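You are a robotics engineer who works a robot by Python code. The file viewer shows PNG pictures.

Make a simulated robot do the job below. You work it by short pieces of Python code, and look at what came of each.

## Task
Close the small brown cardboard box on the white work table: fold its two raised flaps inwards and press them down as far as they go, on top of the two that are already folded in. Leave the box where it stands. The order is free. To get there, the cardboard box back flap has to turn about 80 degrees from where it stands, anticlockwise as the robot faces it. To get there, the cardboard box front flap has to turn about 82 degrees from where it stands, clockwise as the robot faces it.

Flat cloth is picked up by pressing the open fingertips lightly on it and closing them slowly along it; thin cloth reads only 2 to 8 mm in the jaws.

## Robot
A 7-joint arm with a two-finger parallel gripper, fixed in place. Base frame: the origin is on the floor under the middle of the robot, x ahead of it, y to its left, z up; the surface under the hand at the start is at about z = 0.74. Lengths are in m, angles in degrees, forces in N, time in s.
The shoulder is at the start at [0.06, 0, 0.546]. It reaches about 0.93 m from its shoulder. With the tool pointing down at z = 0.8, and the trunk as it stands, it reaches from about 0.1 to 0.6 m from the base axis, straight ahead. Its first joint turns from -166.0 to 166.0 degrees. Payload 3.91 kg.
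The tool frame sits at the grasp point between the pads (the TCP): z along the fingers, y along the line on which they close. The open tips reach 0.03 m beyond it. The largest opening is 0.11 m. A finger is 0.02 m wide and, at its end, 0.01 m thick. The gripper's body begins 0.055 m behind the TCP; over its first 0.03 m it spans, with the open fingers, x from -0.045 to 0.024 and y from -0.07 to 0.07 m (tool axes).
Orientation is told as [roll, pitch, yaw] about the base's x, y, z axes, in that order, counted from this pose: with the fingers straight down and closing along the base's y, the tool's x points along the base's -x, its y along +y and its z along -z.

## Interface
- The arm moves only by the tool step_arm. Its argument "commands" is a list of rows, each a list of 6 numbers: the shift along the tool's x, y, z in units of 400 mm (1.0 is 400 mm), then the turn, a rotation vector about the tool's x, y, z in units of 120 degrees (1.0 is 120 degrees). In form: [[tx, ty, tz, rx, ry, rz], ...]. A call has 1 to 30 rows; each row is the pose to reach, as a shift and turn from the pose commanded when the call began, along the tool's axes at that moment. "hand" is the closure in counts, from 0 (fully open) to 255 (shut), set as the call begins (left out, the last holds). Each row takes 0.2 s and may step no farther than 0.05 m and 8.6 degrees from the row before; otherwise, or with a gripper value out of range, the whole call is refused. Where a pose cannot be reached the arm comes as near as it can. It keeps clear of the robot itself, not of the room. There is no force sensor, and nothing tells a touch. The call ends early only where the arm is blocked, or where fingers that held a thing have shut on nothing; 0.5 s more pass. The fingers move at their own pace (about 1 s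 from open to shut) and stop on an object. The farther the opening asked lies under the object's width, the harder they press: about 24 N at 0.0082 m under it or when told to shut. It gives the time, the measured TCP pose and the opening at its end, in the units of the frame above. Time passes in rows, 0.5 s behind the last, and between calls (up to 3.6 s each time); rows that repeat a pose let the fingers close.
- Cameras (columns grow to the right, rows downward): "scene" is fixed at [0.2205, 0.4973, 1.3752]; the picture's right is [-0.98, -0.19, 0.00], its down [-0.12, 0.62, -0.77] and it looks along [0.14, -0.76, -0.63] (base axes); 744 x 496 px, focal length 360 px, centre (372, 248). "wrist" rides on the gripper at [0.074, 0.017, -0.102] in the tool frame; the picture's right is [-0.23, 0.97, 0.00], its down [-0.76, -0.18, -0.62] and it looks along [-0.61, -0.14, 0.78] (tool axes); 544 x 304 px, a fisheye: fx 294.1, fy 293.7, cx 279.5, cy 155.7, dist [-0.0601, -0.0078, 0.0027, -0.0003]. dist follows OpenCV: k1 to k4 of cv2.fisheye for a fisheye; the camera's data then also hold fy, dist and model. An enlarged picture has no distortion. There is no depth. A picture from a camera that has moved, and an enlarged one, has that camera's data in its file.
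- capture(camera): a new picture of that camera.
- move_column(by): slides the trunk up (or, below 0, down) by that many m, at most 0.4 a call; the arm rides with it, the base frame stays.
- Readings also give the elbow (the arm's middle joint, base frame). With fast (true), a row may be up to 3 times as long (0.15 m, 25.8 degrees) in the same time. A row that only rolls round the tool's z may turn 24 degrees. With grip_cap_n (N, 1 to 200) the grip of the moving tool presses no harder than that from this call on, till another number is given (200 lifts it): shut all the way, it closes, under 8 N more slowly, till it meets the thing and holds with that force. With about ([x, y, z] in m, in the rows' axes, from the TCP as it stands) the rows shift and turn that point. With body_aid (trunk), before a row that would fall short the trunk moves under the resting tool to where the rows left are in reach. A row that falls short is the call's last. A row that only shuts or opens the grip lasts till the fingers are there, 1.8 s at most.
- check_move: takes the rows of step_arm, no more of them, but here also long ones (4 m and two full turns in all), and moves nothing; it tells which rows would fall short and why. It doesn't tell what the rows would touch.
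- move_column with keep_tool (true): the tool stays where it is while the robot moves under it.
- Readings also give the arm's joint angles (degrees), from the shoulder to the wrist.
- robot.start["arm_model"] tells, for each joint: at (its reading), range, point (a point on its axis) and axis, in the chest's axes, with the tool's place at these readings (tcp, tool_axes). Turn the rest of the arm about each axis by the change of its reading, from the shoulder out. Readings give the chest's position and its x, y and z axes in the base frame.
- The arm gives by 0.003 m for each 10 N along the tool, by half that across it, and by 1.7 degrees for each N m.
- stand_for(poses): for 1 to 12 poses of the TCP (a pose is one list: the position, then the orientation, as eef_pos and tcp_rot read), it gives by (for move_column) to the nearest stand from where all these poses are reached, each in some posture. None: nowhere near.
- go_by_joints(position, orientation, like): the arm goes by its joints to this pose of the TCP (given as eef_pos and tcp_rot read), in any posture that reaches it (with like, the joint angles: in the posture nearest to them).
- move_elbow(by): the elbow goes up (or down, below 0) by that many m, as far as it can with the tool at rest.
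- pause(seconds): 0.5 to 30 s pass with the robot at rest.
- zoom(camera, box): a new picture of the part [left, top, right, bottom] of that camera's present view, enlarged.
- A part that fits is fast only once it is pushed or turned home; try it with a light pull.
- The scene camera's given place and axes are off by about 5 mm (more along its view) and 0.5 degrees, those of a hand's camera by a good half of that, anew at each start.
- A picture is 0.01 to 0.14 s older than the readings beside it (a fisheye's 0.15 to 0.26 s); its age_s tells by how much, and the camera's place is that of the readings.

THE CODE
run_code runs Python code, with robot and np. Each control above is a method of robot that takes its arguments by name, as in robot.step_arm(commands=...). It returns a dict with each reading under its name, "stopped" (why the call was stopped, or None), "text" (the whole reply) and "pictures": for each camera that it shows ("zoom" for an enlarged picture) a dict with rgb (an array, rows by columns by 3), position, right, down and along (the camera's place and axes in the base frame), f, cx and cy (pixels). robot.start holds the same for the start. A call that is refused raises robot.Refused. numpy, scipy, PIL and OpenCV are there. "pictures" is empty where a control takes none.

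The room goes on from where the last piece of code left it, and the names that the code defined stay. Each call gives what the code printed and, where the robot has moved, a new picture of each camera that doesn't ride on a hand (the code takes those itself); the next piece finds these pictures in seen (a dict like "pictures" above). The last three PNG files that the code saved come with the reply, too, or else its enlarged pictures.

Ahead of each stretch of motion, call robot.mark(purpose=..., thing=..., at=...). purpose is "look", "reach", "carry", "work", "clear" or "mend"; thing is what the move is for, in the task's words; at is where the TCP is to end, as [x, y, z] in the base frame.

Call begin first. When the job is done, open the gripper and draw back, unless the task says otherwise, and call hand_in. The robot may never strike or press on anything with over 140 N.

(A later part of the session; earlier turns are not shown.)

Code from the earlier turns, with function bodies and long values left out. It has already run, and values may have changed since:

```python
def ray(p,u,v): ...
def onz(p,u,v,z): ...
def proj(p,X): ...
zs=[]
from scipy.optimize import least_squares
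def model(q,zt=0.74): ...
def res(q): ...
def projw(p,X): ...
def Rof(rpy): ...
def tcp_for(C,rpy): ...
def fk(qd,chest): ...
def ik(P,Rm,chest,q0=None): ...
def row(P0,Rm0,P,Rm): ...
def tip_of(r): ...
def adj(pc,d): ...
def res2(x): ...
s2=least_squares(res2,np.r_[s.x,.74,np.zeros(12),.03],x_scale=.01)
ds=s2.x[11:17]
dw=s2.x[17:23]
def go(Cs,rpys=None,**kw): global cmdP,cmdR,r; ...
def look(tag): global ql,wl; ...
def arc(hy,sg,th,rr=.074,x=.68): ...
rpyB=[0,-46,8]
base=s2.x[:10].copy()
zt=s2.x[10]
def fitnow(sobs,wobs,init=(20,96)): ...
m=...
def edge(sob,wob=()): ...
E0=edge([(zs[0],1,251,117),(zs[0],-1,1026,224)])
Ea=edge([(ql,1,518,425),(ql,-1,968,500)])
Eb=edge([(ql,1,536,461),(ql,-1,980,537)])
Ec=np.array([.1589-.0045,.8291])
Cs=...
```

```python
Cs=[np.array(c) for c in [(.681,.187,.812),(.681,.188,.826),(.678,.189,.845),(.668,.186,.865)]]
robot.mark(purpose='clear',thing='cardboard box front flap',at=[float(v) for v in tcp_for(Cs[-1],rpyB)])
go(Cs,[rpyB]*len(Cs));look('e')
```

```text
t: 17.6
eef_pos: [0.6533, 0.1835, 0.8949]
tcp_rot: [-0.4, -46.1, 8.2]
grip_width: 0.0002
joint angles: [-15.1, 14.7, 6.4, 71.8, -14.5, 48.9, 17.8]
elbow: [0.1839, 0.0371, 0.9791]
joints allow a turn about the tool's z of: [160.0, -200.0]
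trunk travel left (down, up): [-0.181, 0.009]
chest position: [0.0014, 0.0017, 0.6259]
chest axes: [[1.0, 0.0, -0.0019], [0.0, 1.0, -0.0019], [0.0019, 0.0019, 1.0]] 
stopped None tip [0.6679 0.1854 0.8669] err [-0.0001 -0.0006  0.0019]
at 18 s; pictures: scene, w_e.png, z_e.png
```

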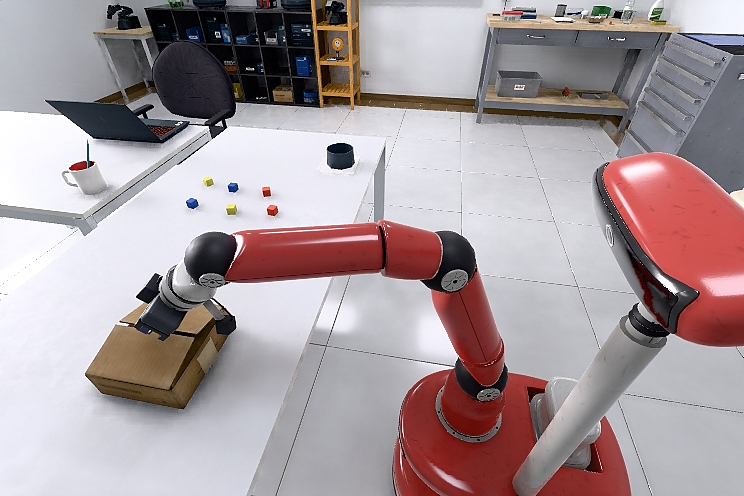

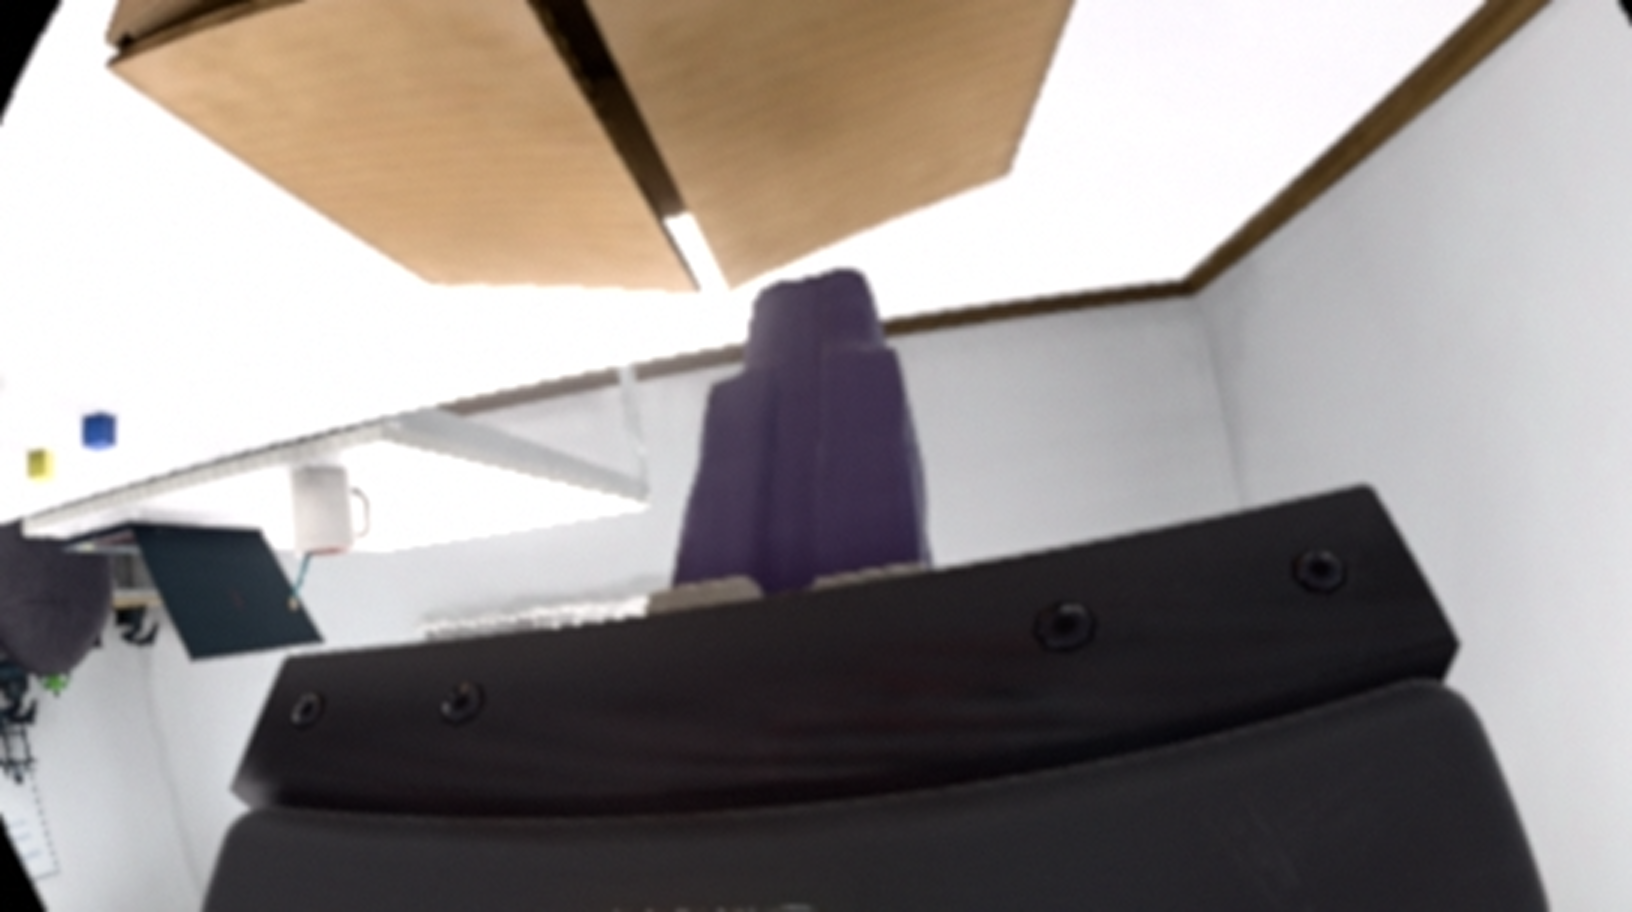

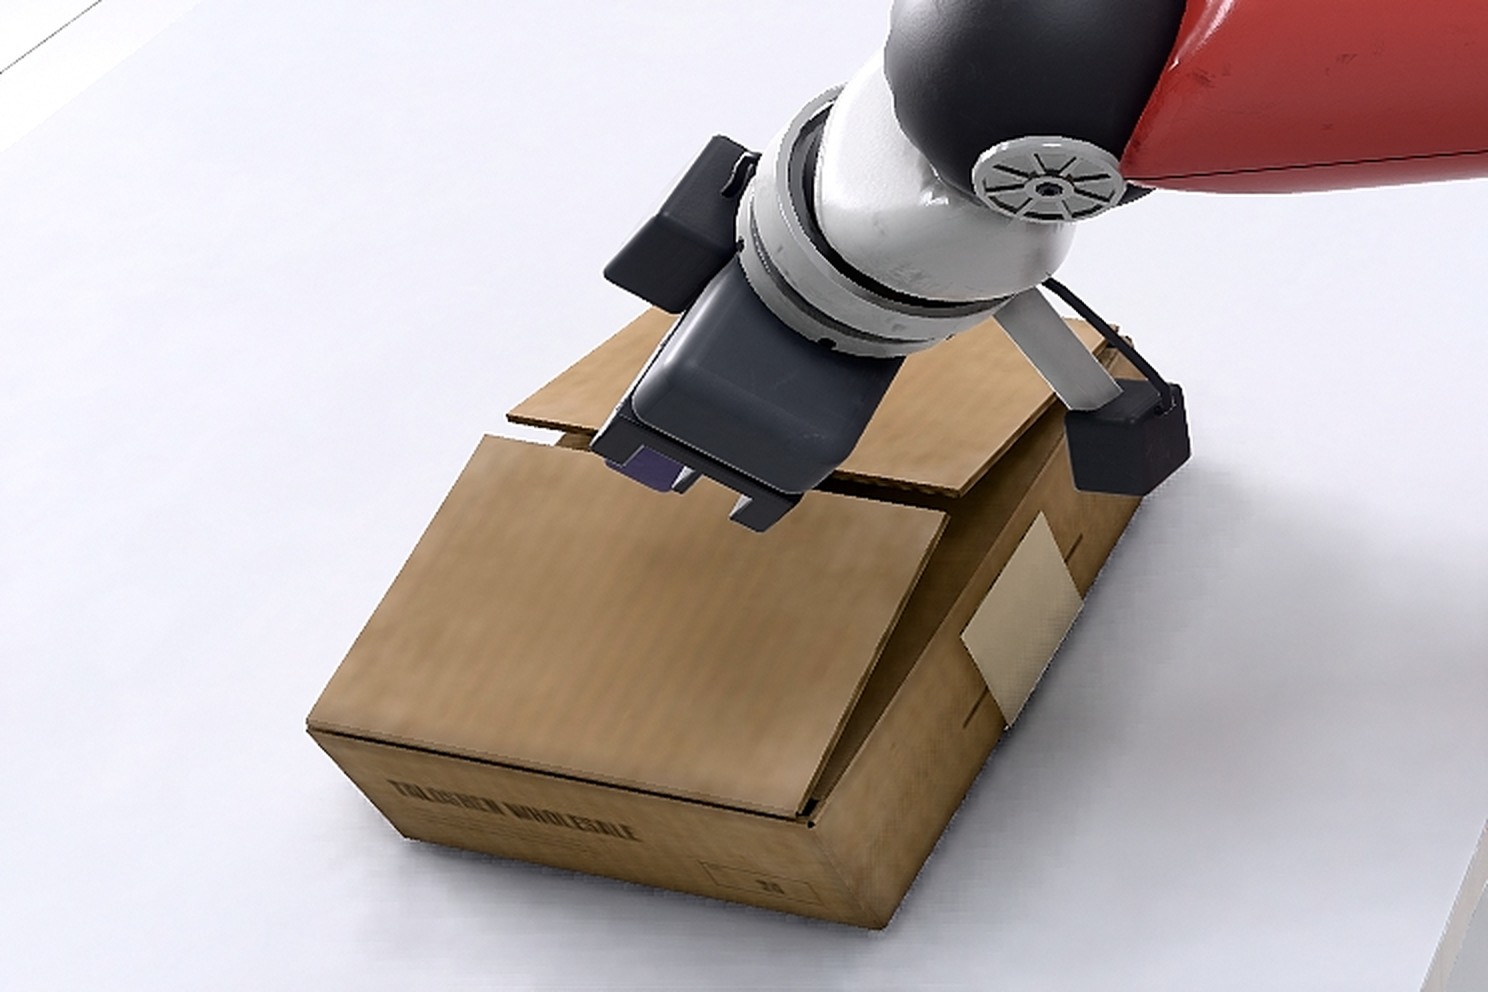

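```python
qa=adj(ql,ds)
def sh(a,b,z): return onz(qa,b[0]/2,b[1]/2,z)-onz(qa,a[0]/2,a[1]/2,z)
S=np.array([sh((816,821),(811,825),.8008),sh((888,926),(882,931),.7385),sh((314,724),(307,729),.8008),sh((410,831),(404,837),.7385)]);print(S.round(4));S=S.mean(0)
def edge2(sob):
    f=lambda x: np.concatenate([proj(qa,np.array([.6928+sg*.0804,x[0],x[1]])+S)-np.array([u,v])/2 for sg,u,v in sob])
    t=least_squares(f,[.1,.85],x_scale=.01);return t.x,t.fun.round(1)
B=edge2([(1,507,417),(-1,959,494)]);F=edge2([(1,485,437),(-1,946,515)]);F0=edge([(zs[1],1,74,248),(zs[1],-1,964,392)])
print(B,F,F0)
for hz in (.8045,.8055):
  ang=lambda E,hy,sg: np.degrees(np.arctan2(E[1]-hz,sg*(E[0]-hy)))
  print(hz,'back',ang(E0[0],.0635,1),ang(B[0],.0635,1),'front',ang(F0[0],.2483,-1),ang(F[0],.2483,-1))
```

```text
[[ 0.0007  0.0014  0.    ]
 [ 0.0009  0.0018 -0.    ]
 [ 0.0008  0.0018  0.    ]
 [ 0.0004  0.0021  0.    ]]
(array([0.15229091, 0.82786386]), array([-0.1,  0.9,  0.1, -0.9])) (array([0.16089507, 0.82840793]), array([ 1. ,  0.8, -1.3, -0.8])) (array([0.25853222, 0.89634121]), array([ 1.9, -3.4, -2.3,  3.2]))
0.8045 back 94.44935033554731 14.74225564167784 front 96.35722453292759 15.297953035578528
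0.8055 back 94.49820925668017 14.137098085551274 front 96.42662391395191 14.68630555970548
at 18 s; pictures: none, as the robot has not moved
```

```python
C0=np.array([.668,.186,.865]);C1=np.array([.565,.11,.945]);n=6
Cs=[C0+(C1-C0)*(1-np.cos(np.pi*(i+1)/n))/2 for i in range(n)]
robot.mark(purpose='clear',thing='cardboard box',at=[float(v) for v in tcp_for(C1,rpyB)])
go(Cs,[rpyB]*n,hand=0);look('f')
```

```text
t: 19.2
eef_pos: [0.552, 0.1073, 0.9732]
tcp_rot: [-0.1, -46.1, 8.0]
grip_width: 0.1099
joint angles: [-9.1, -1.9, 4.6, 79.0, -4.9, 56.9, 6.8]
elbow: [0.0882, 0.0073, 1.0023]
joints allow a turn about the tool's z of: [160.0, -180.0]
trunk travel left (down, up): [-0.181, 0.009]
chest position: [0.0009, 0.0014, 0.6259]
chest axes: [[1.0, 0.0, -0.0011], [0.0, 1.0, -0.0015], [0.0011, 0.0015, 1.0]] 
stopped None tip [0.5665 0.1093 0.9452] err [ 0.0015 -0.0007  0.0002]
at 19 s; pictures: scene, w_f.png, z_f.png
```

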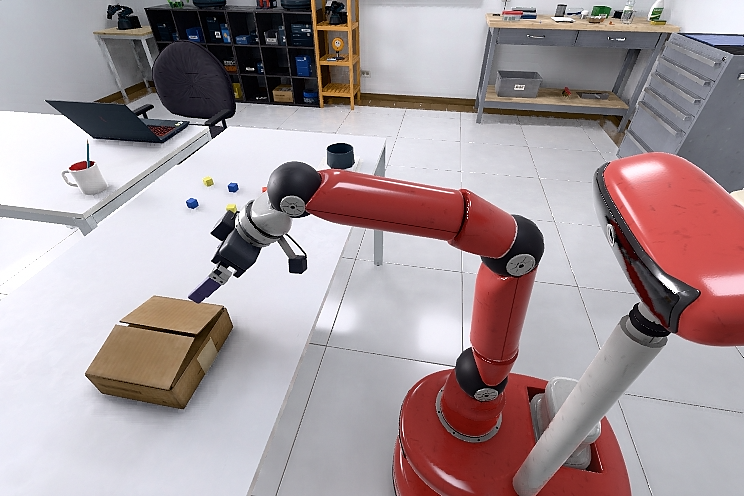

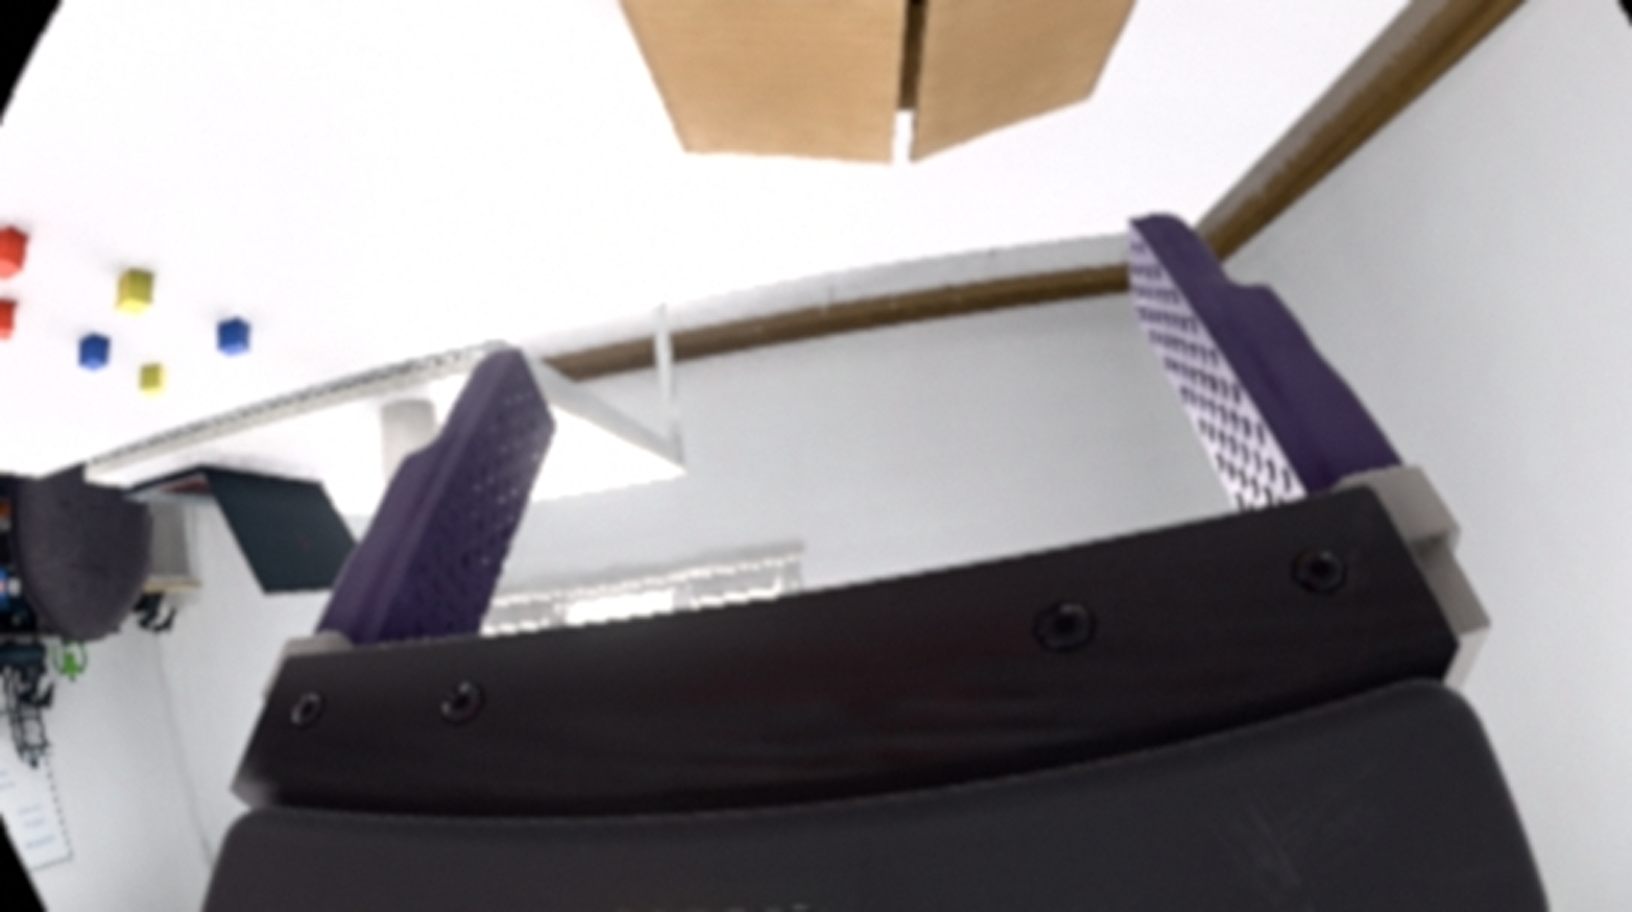

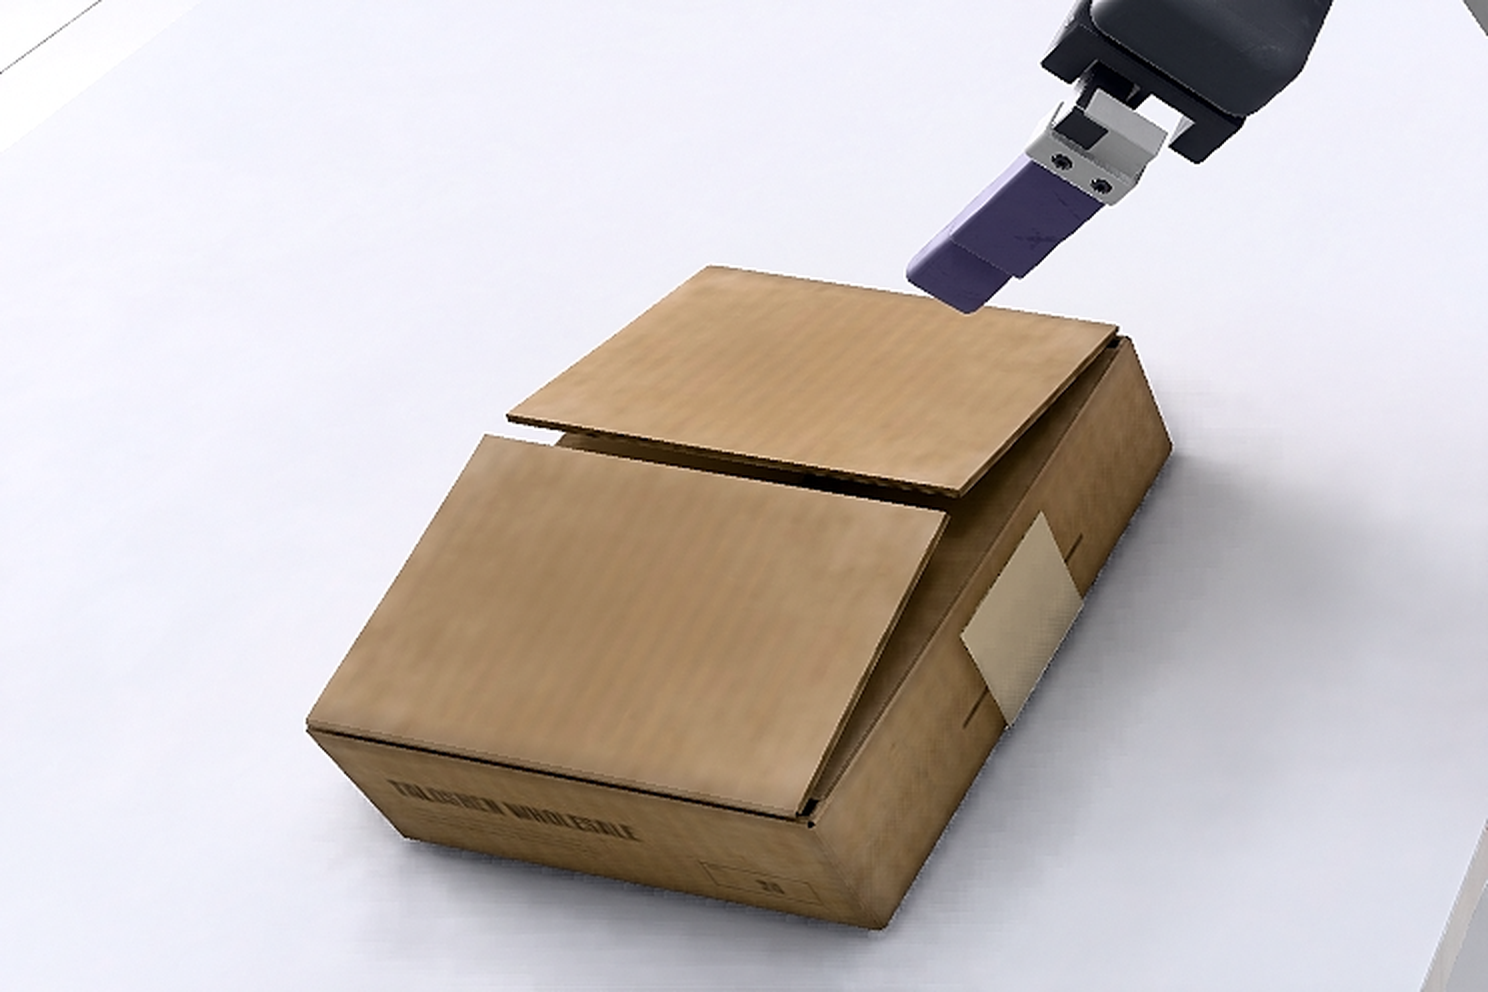

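Request:
hand_in()

```text
Handed in.
```

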